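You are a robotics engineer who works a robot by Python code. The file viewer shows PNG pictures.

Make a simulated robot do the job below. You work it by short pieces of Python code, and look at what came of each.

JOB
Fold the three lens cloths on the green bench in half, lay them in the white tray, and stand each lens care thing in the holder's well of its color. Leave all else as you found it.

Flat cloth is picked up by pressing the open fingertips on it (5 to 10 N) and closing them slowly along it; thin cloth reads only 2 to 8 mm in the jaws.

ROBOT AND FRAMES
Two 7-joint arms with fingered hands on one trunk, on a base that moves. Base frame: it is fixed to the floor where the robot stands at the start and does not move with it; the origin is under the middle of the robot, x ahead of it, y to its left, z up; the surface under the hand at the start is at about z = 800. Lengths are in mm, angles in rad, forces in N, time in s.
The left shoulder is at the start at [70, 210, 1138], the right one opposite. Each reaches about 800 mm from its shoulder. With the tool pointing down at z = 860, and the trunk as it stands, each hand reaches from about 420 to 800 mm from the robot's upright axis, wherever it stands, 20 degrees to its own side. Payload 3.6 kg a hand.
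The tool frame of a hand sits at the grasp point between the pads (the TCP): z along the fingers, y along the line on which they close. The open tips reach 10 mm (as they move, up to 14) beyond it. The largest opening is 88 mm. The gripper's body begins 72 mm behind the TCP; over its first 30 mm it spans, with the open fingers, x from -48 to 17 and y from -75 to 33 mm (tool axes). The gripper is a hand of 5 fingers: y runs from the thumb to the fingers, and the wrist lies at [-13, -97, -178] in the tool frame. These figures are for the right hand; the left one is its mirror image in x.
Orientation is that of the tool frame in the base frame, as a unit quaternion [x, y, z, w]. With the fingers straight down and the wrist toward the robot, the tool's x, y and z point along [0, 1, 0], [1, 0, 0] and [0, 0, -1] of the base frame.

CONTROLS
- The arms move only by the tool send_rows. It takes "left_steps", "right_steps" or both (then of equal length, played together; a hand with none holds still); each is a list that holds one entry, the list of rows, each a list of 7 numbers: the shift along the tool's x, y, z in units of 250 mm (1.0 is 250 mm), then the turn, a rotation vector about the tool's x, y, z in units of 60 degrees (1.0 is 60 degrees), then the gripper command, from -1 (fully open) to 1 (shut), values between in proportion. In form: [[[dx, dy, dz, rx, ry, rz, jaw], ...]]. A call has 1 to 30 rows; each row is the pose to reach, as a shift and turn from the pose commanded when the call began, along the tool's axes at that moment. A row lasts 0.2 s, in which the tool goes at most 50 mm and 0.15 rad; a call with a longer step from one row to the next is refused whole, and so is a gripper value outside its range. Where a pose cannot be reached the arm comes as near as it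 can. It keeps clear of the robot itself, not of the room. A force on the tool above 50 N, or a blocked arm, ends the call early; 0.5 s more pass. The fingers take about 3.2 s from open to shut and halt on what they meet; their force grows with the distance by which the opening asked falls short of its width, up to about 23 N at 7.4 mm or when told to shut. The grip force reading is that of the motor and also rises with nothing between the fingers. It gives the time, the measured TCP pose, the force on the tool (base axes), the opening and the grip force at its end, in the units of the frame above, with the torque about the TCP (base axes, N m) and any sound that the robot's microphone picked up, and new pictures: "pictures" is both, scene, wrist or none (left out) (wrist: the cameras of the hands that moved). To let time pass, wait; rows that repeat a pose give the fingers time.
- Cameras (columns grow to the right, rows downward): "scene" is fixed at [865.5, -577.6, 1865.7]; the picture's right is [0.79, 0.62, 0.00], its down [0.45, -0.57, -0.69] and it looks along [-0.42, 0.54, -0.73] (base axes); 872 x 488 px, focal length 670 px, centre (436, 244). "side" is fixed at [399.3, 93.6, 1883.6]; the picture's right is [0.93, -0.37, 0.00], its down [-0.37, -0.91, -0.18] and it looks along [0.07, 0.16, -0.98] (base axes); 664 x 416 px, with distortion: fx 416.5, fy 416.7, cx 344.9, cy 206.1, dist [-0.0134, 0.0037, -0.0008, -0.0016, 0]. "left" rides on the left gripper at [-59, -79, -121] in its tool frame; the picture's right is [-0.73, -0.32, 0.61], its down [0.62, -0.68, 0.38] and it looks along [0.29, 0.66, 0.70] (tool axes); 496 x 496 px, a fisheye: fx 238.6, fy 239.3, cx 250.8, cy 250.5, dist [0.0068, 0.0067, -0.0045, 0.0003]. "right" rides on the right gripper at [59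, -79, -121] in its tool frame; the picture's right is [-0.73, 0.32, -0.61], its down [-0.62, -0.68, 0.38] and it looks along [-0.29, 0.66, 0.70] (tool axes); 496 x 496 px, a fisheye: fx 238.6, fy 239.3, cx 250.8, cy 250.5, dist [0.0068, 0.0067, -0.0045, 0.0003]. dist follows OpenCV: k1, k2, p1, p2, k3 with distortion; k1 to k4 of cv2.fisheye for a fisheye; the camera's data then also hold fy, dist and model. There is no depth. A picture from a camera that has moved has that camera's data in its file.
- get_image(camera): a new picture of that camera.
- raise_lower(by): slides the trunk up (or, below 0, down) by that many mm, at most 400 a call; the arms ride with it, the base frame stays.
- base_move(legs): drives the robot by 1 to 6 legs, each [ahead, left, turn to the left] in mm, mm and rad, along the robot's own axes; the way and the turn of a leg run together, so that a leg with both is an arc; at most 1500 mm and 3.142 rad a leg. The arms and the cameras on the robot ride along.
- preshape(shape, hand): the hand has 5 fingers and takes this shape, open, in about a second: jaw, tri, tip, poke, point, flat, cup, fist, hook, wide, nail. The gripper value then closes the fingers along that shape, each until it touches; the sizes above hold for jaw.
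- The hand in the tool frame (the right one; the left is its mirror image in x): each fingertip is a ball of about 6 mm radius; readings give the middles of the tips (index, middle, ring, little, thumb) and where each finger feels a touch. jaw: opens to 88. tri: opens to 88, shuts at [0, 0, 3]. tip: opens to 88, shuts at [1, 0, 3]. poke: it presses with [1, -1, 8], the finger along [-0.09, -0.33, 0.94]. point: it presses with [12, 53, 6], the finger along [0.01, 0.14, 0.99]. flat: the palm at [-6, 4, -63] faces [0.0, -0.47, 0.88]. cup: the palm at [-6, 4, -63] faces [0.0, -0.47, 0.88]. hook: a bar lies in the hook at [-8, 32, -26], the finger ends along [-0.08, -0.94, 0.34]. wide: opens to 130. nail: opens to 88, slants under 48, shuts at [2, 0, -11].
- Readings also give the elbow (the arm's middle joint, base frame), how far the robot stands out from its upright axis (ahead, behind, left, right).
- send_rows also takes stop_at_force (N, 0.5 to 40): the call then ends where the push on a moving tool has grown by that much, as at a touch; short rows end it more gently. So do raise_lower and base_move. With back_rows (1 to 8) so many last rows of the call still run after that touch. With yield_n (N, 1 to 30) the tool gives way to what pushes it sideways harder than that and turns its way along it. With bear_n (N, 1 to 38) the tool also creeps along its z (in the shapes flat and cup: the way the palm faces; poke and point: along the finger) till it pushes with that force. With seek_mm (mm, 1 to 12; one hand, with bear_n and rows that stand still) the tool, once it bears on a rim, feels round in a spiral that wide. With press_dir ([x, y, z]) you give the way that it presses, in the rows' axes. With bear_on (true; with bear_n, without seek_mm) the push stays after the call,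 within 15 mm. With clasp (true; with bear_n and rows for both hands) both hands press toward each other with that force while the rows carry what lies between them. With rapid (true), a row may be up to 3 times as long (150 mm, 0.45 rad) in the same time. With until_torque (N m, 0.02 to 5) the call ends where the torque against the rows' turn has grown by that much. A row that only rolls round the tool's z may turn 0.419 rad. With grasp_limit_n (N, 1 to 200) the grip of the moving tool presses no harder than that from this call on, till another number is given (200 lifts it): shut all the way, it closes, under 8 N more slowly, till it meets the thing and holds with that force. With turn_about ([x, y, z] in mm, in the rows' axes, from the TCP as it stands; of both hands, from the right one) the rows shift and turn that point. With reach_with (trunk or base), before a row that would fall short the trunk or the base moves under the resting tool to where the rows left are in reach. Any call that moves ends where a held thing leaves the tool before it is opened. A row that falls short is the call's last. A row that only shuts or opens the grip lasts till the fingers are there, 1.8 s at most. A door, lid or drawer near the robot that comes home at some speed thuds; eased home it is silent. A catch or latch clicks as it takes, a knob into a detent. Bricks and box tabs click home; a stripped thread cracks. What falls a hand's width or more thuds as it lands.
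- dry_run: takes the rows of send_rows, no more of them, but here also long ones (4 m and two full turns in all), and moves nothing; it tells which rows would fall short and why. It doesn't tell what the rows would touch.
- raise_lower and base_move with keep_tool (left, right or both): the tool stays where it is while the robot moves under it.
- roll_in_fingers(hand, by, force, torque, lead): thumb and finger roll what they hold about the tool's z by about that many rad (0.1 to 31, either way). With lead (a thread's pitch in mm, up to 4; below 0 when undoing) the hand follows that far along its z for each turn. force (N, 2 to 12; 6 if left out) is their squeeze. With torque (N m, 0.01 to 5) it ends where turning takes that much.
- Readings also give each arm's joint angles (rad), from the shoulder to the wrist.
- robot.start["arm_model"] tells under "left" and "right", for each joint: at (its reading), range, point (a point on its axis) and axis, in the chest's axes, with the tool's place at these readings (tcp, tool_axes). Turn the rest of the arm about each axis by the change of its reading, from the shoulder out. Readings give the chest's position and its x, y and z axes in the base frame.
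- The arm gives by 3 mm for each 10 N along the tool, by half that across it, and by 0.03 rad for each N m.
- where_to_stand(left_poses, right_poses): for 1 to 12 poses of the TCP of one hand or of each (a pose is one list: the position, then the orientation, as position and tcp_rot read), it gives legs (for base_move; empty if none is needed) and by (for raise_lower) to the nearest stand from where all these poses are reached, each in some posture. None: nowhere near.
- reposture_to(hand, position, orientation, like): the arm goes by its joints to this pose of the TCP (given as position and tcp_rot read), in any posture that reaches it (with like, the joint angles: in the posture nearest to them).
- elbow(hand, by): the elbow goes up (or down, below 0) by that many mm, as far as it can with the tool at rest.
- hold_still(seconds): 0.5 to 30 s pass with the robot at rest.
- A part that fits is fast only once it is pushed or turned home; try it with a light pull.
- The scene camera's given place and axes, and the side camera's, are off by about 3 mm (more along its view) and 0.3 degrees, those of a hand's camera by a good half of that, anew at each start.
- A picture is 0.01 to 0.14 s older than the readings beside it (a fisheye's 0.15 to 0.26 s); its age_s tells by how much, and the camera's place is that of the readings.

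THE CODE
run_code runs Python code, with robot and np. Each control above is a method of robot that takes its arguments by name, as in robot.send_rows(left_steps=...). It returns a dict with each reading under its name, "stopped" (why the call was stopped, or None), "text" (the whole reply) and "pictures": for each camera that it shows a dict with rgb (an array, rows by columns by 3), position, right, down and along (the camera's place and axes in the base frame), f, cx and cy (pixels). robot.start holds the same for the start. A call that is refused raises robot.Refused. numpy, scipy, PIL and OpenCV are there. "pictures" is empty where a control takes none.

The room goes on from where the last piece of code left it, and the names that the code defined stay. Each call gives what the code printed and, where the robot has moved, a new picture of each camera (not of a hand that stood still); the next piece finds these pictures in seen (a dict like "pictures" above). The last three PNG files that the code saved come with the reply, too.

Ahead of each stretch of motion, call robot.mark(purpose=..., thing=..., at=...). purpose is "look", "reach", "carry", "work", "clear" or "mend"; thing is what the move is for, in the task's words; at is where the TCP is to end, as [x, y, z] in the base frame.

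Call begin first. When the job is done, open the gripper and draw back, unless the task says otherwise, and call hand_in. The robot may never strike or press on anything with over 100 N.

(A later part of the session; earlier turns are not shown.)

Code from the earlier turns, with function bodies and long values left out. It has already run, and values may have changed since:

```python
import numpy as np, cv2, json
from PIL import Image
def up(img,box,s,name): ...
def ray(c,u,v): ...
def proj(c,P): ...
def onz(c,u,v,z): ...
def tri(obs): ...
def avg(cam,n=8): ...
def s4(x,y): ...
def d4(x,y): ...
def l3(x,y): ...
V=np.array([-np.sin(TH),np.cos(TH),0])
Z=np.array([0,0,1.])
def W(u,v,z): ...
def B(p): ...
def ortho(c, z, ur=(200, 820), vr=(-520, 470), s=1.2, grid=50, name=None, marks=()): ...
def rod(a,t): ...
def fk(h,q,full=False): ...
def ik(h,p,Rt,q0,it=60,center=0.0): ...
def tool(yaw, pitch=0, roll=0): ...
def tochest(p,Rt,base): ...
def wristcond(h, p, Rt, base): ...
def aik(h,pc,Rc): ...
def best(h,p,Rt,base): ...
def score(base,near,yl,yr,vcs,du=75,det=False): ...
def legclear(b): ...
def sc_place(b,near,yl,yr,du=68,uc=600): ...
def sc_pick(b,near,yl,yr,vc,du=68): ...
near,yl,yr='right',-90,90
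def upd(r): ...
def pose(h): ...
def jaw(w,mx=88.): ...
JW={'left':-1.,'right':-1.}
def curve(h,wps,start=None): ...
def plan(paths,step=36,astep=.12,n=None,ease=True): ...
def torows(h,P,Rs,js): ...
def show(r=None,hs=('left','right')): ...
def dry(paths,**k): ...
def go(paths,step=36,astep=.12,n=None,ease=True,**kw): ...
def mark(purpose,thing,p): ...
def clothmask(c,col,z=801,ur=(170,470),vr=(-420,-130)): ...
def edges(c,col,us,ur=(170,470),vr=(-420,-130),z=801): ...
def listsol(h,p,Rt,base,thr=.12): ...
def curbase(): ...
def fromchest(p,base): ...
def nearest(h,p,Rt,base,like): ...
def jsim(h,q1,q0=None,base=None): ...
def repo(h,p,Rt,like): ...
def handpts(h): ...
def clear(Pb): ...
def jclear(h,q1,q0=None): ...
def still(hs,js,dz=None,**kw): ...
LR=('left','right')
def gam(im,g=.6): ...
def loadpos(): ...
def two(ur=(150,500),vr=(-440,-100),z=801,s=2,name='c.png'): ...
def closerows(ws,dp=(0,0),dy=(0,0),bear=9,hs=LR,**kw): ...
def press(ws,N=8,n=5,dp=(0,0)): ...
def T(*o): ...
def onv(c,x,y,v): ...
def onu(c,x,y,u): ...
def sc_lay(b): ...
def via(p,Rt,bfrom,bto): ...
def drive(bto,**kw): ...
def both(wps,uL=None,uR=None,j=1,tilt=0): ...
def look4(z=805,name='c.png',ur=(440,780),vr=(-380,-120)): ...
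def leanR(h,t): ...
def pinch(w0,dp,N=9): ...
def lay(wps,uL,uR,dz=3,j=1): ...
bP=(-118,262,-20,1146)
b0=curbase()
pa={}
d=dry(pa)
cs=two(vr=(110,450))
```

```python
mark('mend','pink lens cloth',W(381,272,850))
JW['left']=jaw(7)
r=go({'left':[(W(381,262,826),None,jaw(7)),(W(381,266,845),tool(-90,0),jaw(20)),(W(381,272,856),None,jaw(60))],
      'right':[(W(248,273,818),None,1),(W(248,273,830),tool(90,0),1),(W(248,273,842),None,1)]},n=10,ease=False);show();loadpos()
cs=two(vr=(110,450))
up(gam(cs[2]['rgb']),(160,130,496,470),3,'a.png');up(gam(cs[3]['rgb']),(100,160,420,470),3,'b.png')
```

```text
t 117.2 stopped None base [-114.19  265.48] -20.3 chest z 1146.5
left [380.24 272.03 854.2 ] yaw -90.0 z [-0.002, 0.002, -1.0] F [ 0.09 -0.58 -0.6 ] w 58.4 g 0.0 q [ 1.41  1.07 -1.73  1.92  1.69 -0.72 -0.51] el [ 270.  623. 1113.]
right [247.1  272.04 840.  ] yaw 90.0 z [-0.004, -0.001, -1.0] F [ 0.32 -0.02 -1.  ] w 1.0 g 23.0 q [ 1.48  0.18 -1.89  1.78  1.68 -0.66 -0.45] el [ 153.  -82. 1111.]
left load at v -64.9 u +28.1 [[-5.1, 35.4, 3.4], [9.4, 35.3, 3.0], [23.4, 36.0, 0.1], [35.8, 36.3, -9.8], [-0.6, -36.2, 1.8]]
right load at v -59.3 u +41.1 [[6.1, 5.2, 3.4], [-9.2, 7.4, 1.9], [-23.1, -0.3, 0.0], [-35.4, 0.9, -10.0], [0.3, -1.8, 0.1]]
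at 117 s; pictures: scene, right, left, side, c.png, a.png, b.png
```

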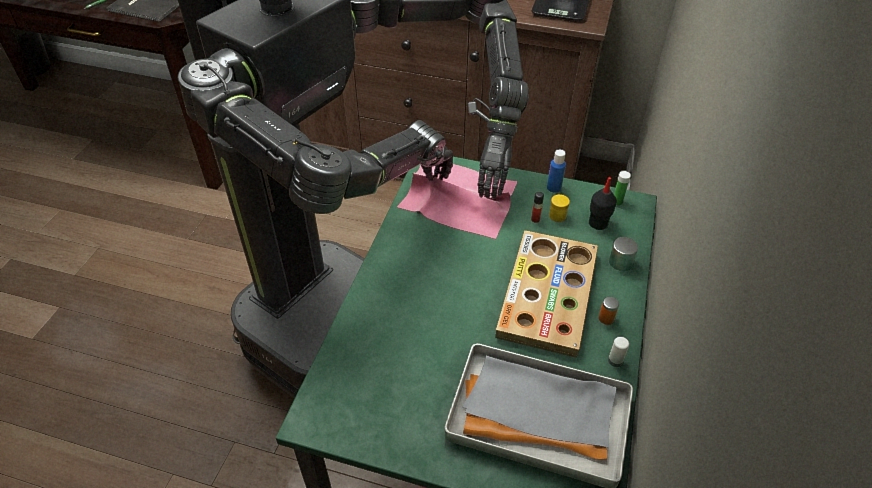

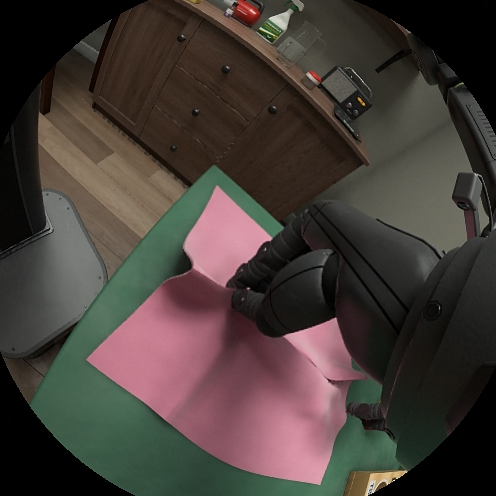

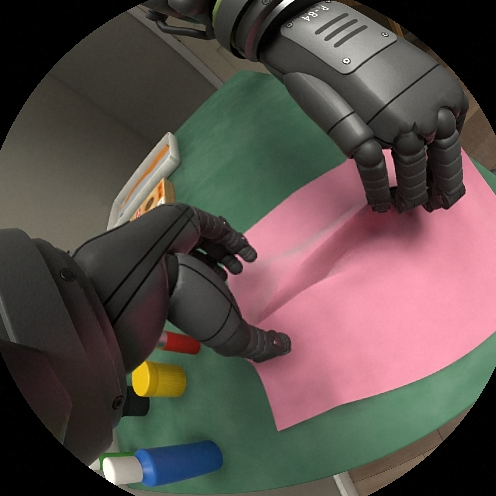

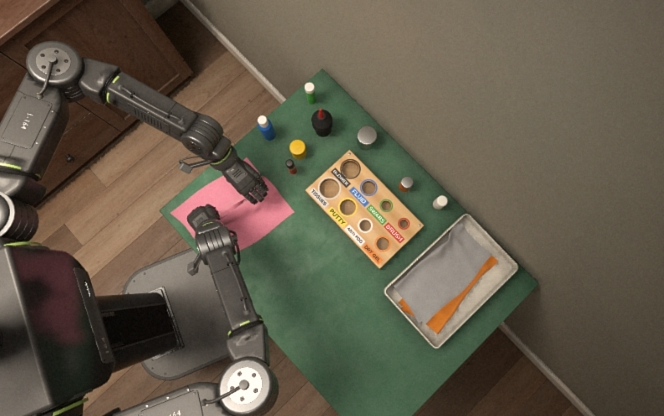

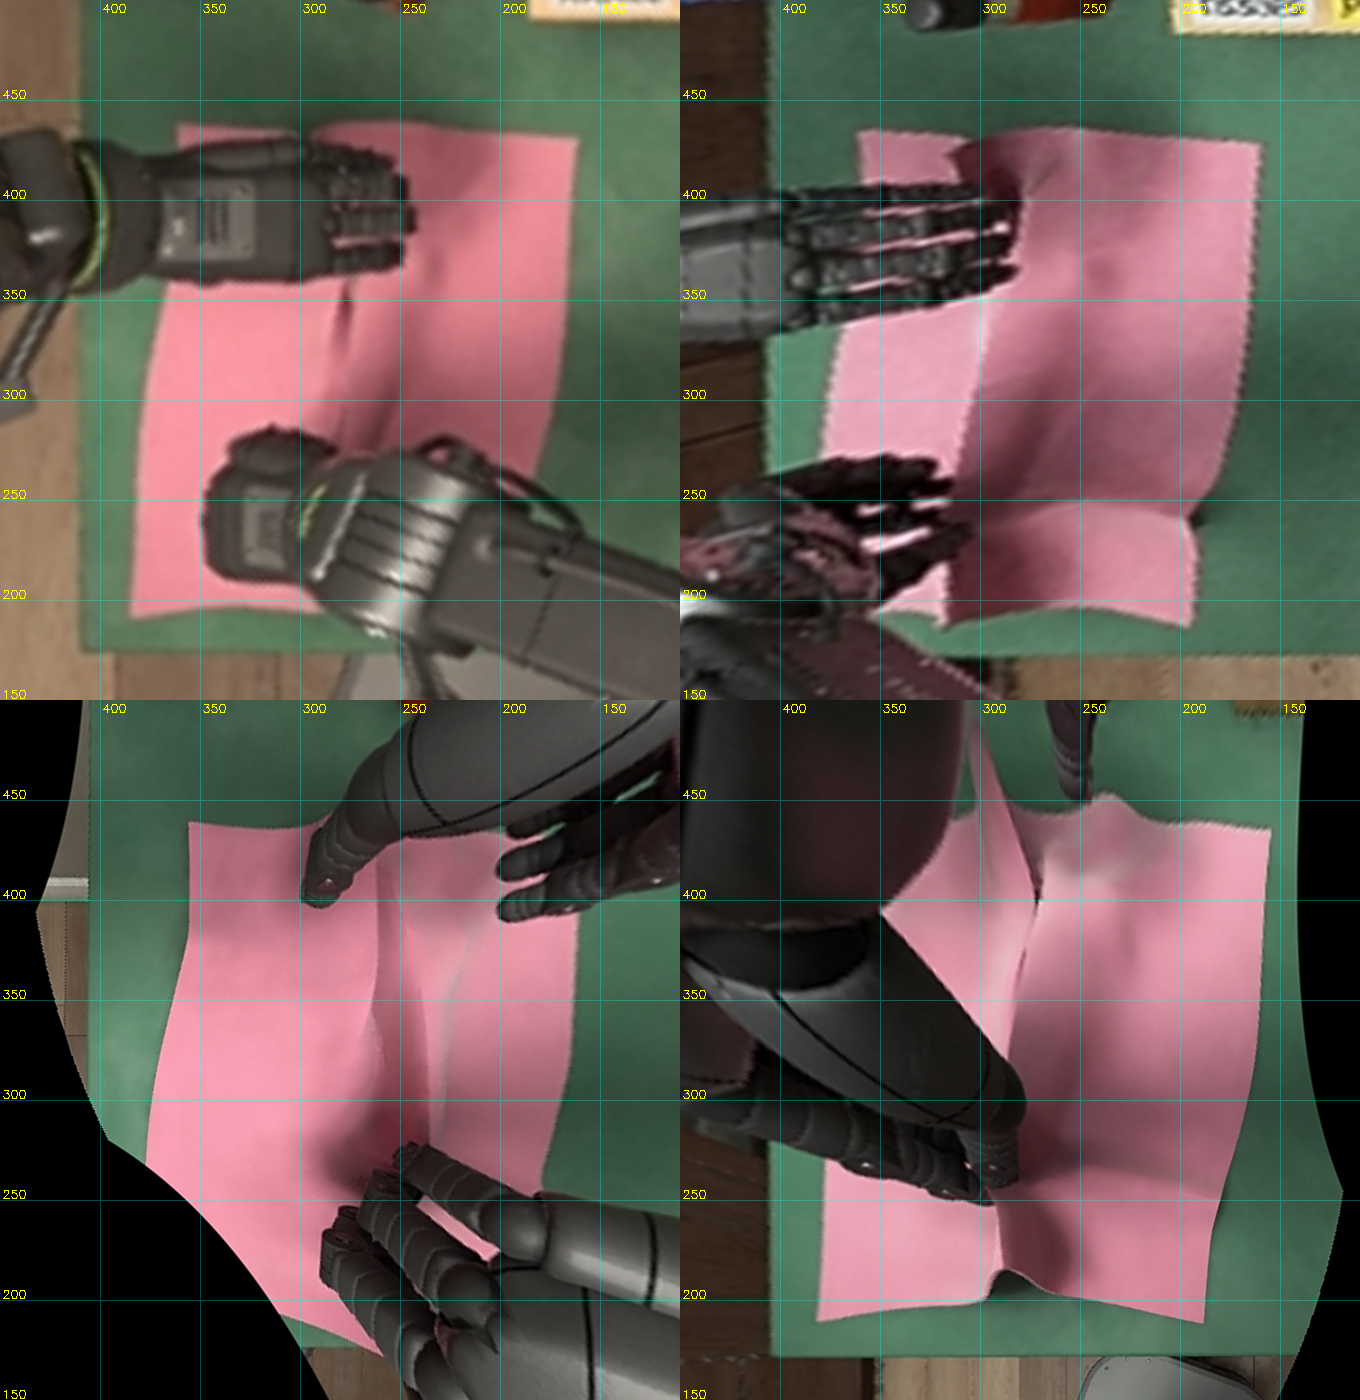

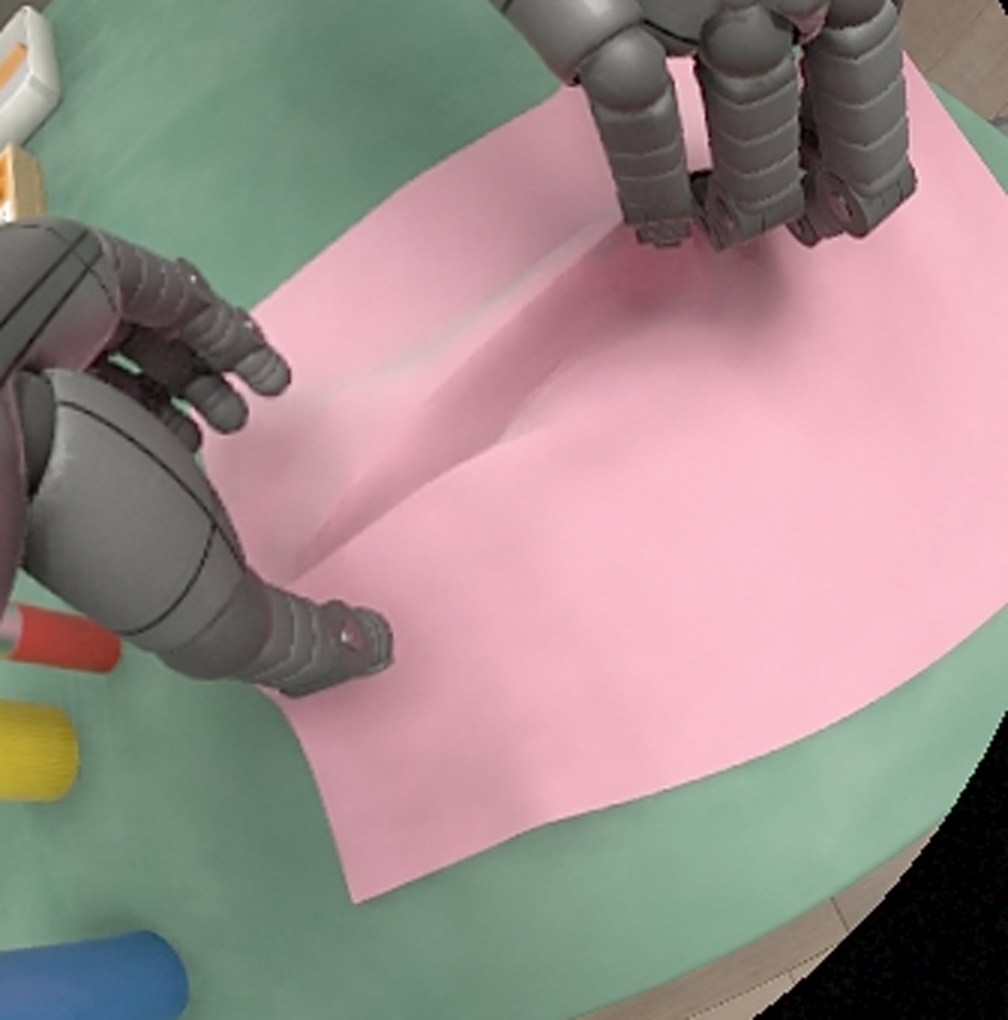

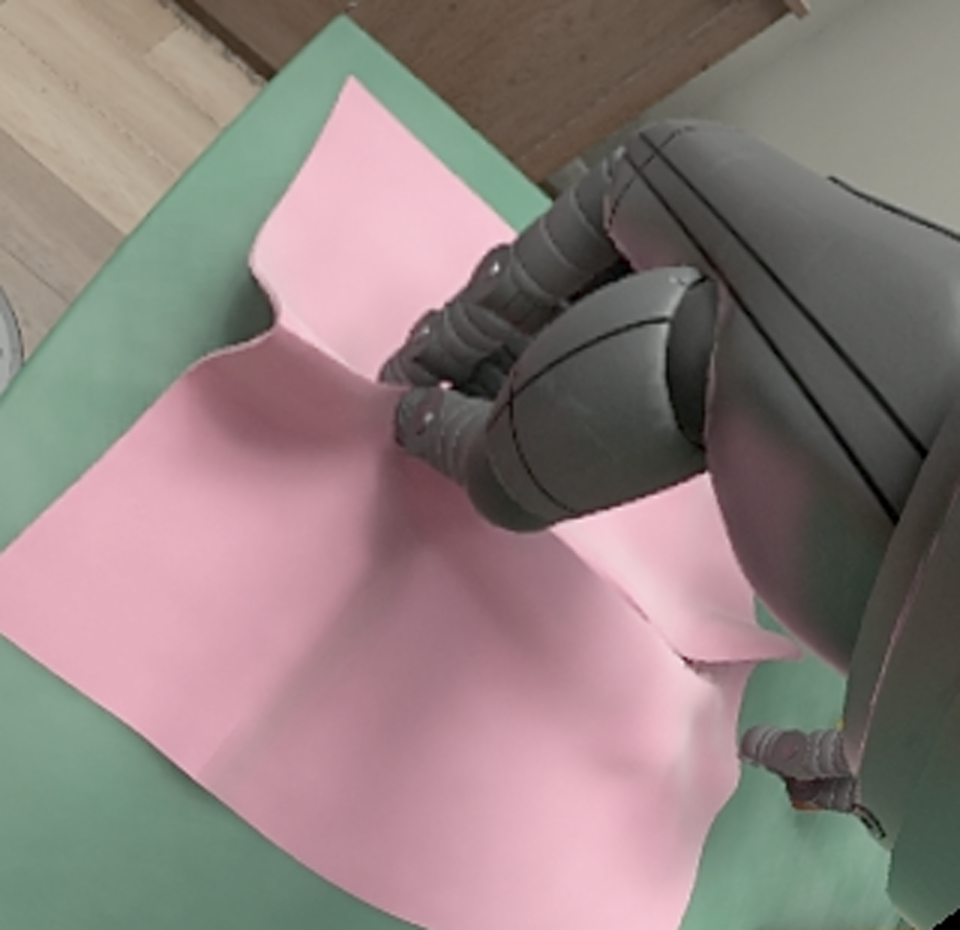

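```python
r=go({'right':[(W(252,272,893),tool(90,0),1)]},step=10);show()
cs=two(vr=(110,450))
up(gam(cs[2]['rgb']),(160,130,496,470),3,'a.png');up(gam(cs[3]['rgb']),(100,160,420,470),3,'b.png')
```

```text
t 119.3 stopped None base [-114.19  265.48] -20.3 chest z 1145.9
left [380.46 272.05 854.1 ] yaw -90.0 z [-0.002, 0.002, -1.0] F [ 0.08 -0.35 -0.2 ] w 58.4 g 0.1 q [ 1.43  1.07 -1.76  1.92  1.7  -0.71 -0.51] el [ 271.  623. 1116.]
right [252.33 272.77 893.  ] yaw 90.0 z [0.002, -0.002, -1.0] F [ 0.84 -0.33 -0.3 ] w 1.3 g 23.0 q [ 1.58  0.19 -1.82  1.83  1.78 -0.72 -0.43] el [ 153.  -86. 1143.]
at 119 s; pictures: scene, right, side, c.png, a.png, b.png
```

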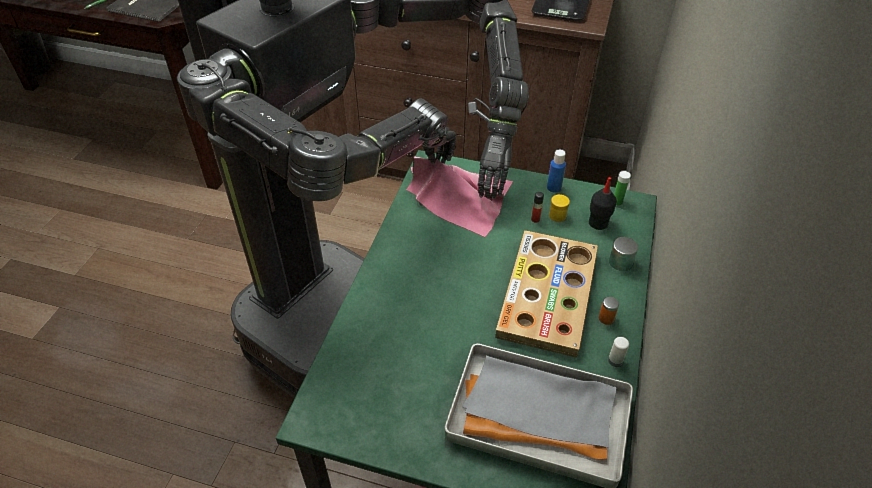

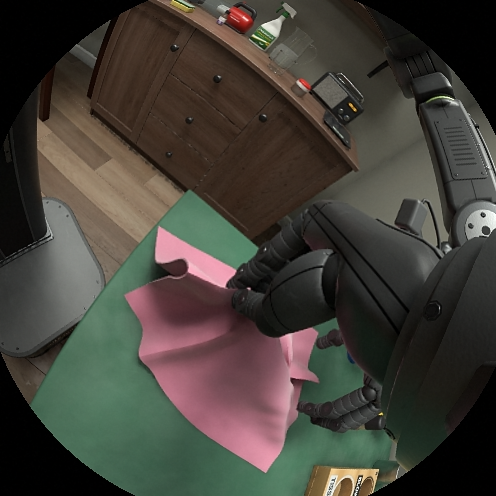

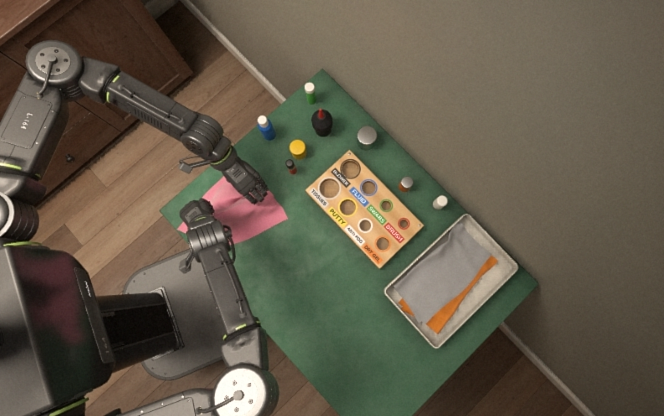

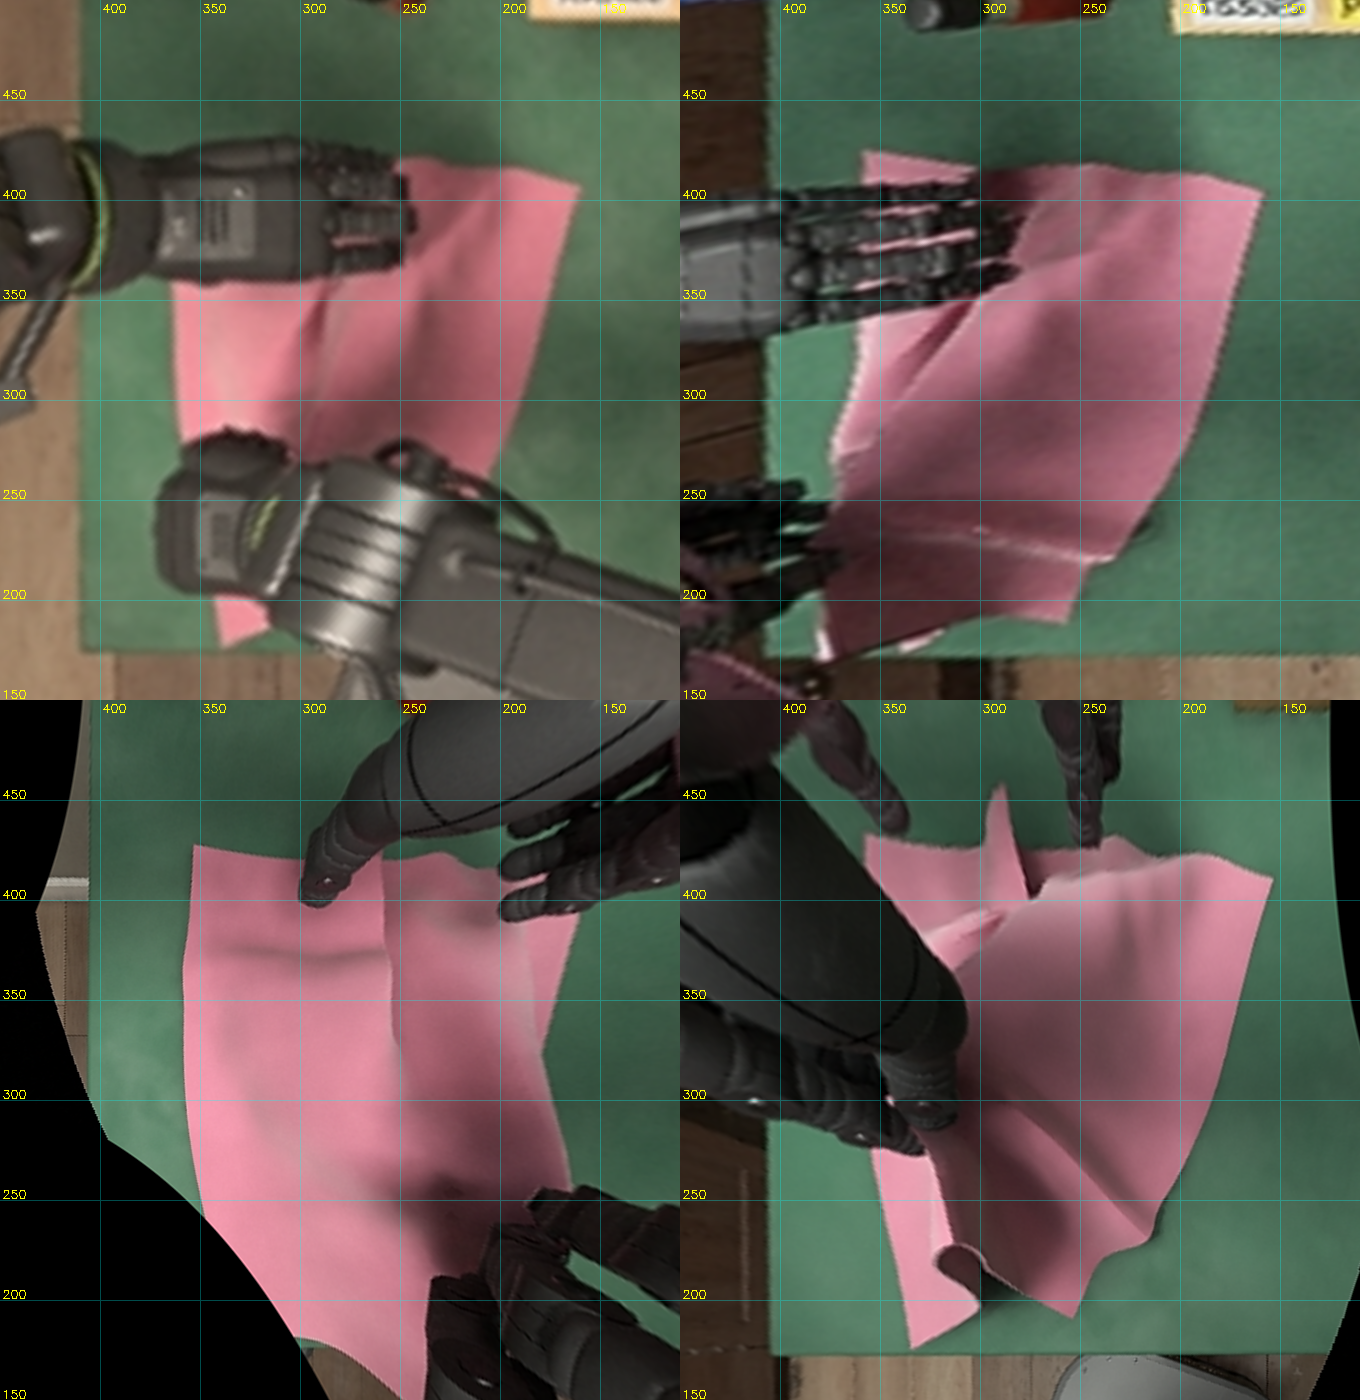

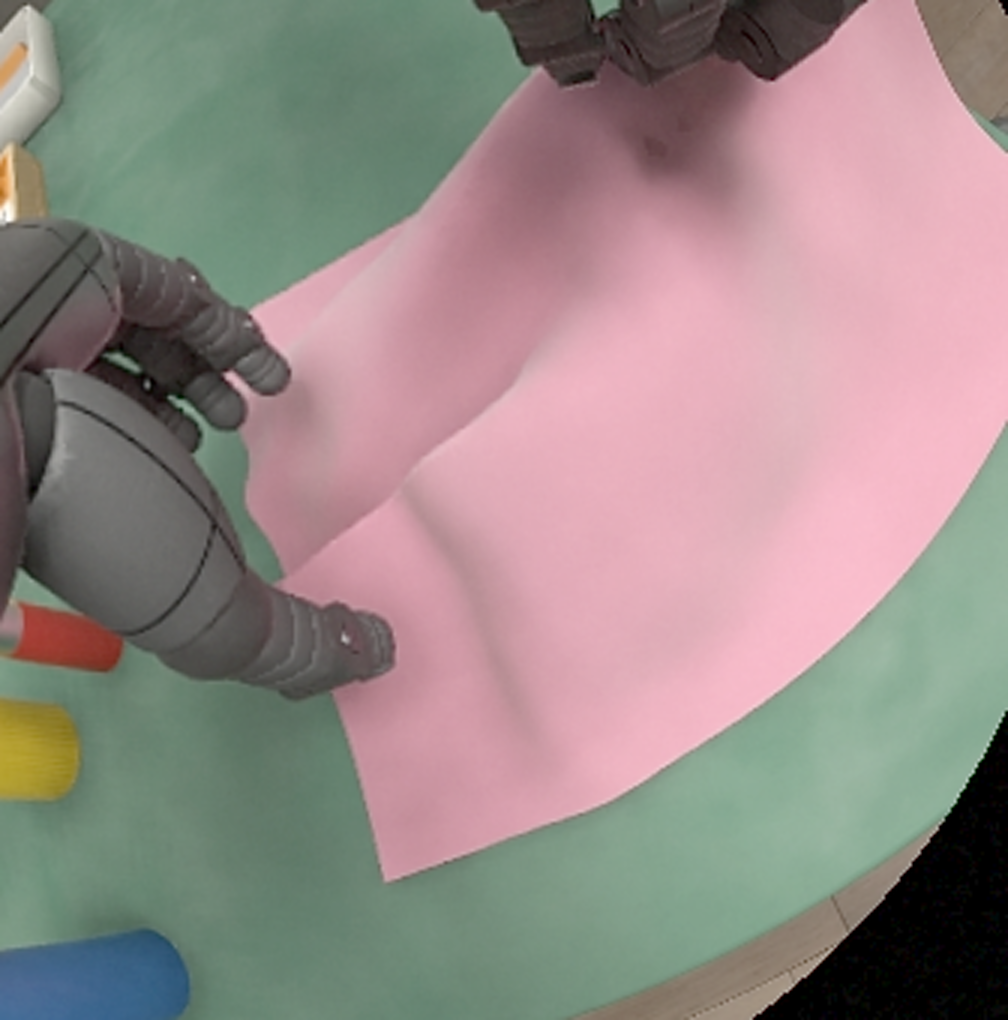

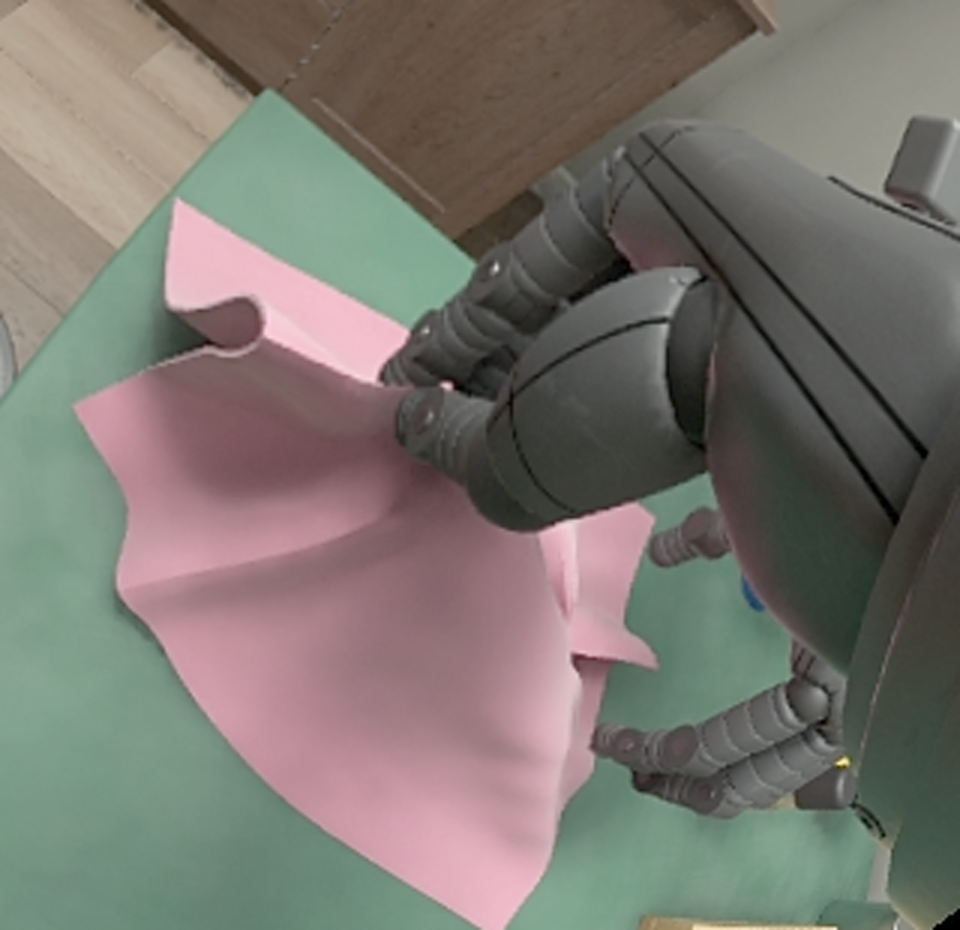

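```python
Rt=tool(-90,25)
pa={'left':[(W(378,277,848),Rt,jaw(70)),(W(378,277,831),Rt,jaw(70))]}
d=dry(pa,step=10,astep=.1)
if 'short' not in d['text']:
    mark('mend','pink lens cloth',W(378,320,827))
    r=go(pa,step=10,astep=.1)
    p0,R0=pose('left');dn=R0.T@(-Z);vv=R0.T@V
    rows=[[*map(float,(dn*2.5+vv*s)/250),0,0,0,jaw(70)] for s in [0,0,0,0]+list(np.linspace(0,44,12)[1:])]
    r=upd(robot.send_rows(left_steps=[rows],bear_n=7,press_dir=[float(x) for x in dn]));show()
    cs=two(vr=(110,450))
    up(gam(cs[2]['rgb']),(160,100,496,440),3,'a.png');up(gam(cs[3]['rgb']),(100,160,420,470),3,'b.png')
```

```text
rows 9 every row is in reach
left fingertips at the last pose, as now bent (base frame): [[257.0, 363.0, 844.0], [271.0, 369.0, 844.0], [283.0, 375.0, 846.0], [293.0, 383.0, 855.0], [238.0, 426.0, 814.0]]
t 125.1 stopped None base [-114.15  265.57] -20.3 chest z 1145.9
left [378.35 319.13 826.7 ] yaw -89.8 z [0.002, -0.422, -0.907] F [ 0.17 -6.09  5.8 ] w 68.6 g 0.1 q [ 0.83  1.27 -1.33  1.8   2.52 -0.58 -1.57] el [ 208.  677. 1071.]
right [252.05 272.34 892.9 ] yaw 90.0 z [0.004, -0.001, -1.0] F [ 0.63 -0.03 -0.4 ] w 1.3 g 23.0 q [ 1.58  0.19 -1.82  1.82  1.78 -0.72 -0.43] el [ 153.  -86. 1143.]
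at 125 s; pictures: scene, left, side, c.png, a.png, b.png
```

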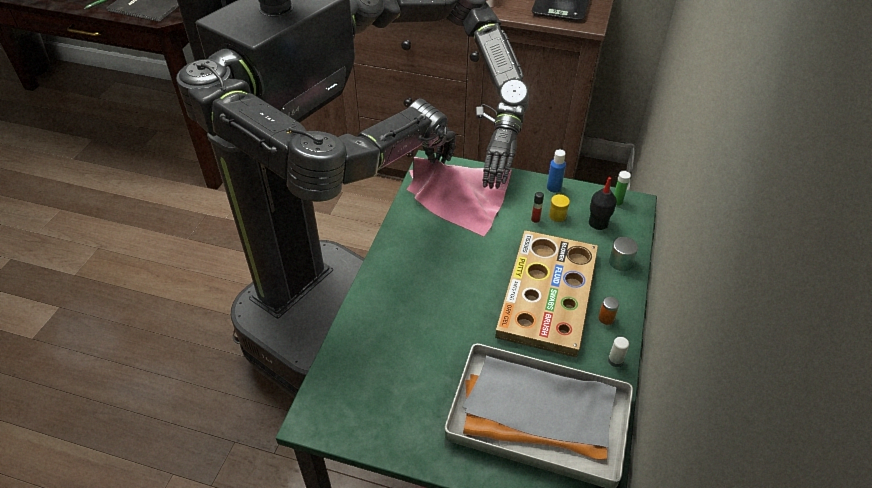

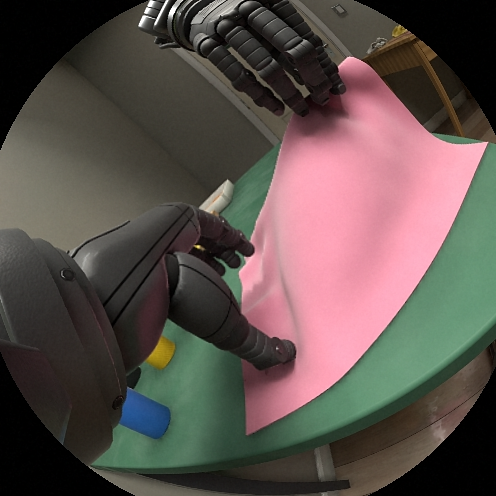

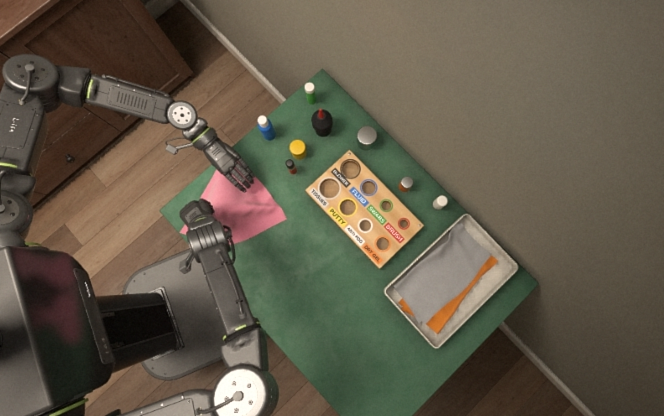

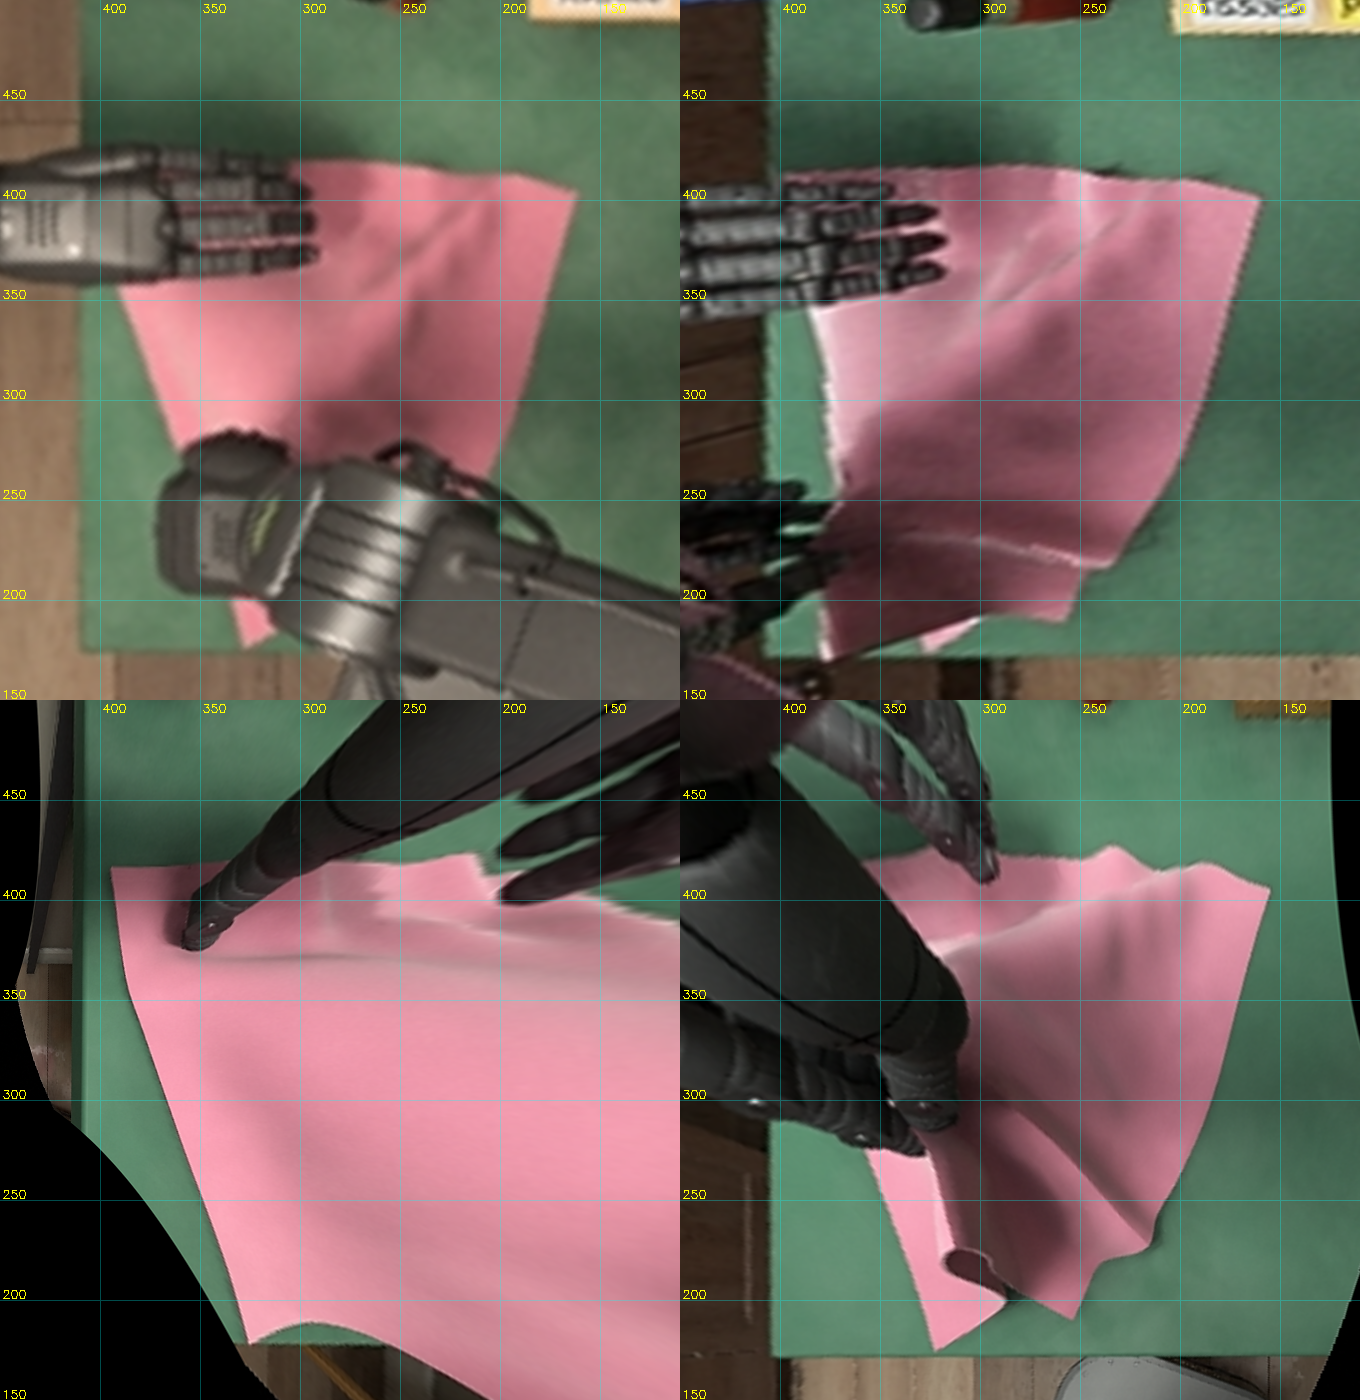

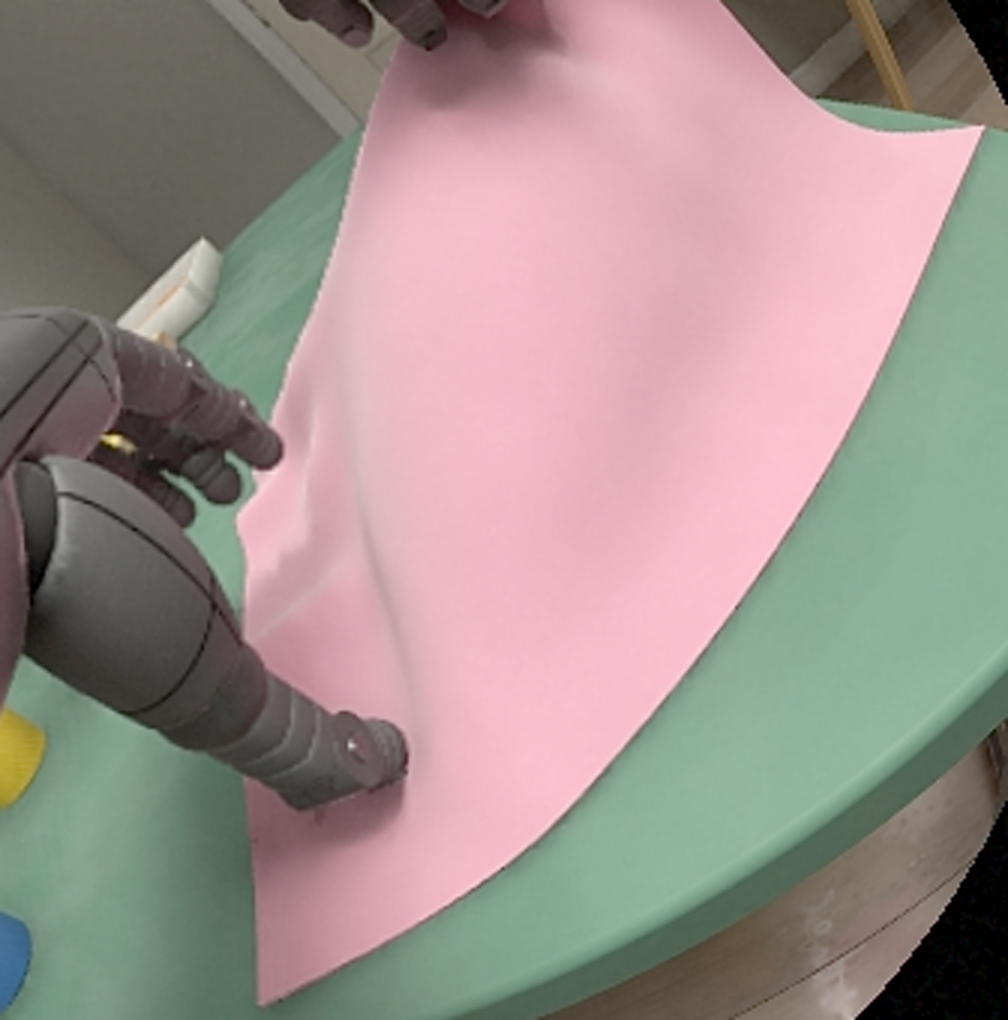

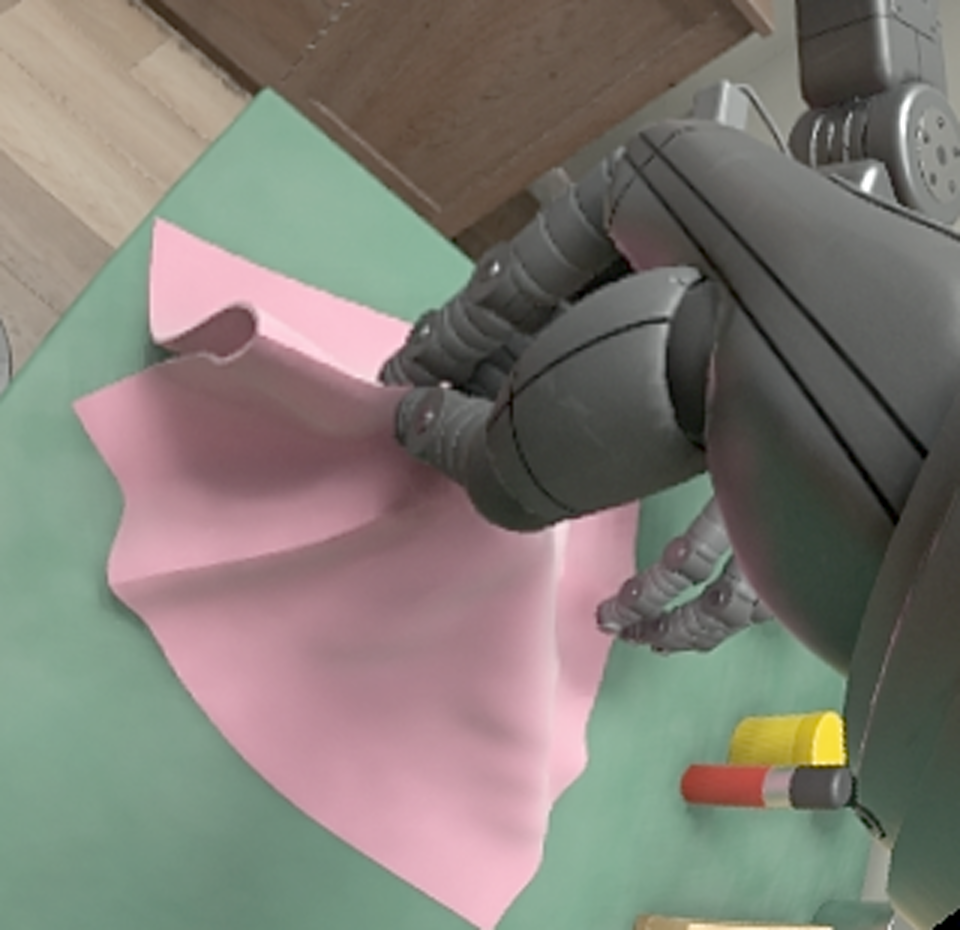

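```python
Rt=tool(-90,-.1)
r=go({'left':[(W(378,318,842),tool(-90,22),jaw(70)),(W(380,268,846),tool(-90,5),jaw(64)),(W(380,253,832),Rt,jaw(64)),(W(380,253,815),Rt,jaw(64))],
      'right':[(W(252,272,893),None,1),(W(248,272,886),None,1),(W(244,272,880),None,1),(W(242,272,876),None,1)]},step=14,astep=.1)
r=still(['left'],[jaw(64)]*5,dz=[3,4,4,4,4],bear_n=9);show();loadpos()
cs=two(vr=(110,450))
up(gam(cs[2]['rgb']),(160,100,496,440),3,'a.png');up(gam(cs[3]['rgb']),(100,160,420,470),3,'b.png')
```

```text
t 128.8 stopped None base [-114.19  265.48] -20.3 chest z 1146.3
left [379.58 254.33 809.9 ] yaw -90.3 z [0.003, -0.005, -1.0] F [-0.52  0.31  9.3 ] w 63.4 g 0.0 q [ 1.24  0.99 -1.66  1.83  1.6  -0.67 -0.51] el [ 276.  605. 1082.]
right [241.54 272.41 876.1 ] yaw 90.0 z [0.004, -0.001, -1.0] F [ 0.61 -0.35 -0.8 ] w 1.3 g 22.3 q [ 1.56  0.2  -1.85  1.85  1.72 -0.68 -0.39] el [ 152.  -88. 1135.]
left load at v -18.2 u +2.1 [[-5.3, 37.8, 2.3], [9.2, 38.0, 3.0], [23.2, 38.9, -0.2], [36.2, 37.9, -10.3], [-0.1, -38.4, 1.9]]
right load at v -118.2 u +60.8 [[6.1, 5.2, 3.4], [-9.2, 7.4, 1.9], [-24.2, -0.1, -0.2], [-35.4, 0.9, -10.0], [0.3, -1.8, 0.1]]
at 129 s; pictures: scene, right, left, side, c.png, a.png, b.png
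```

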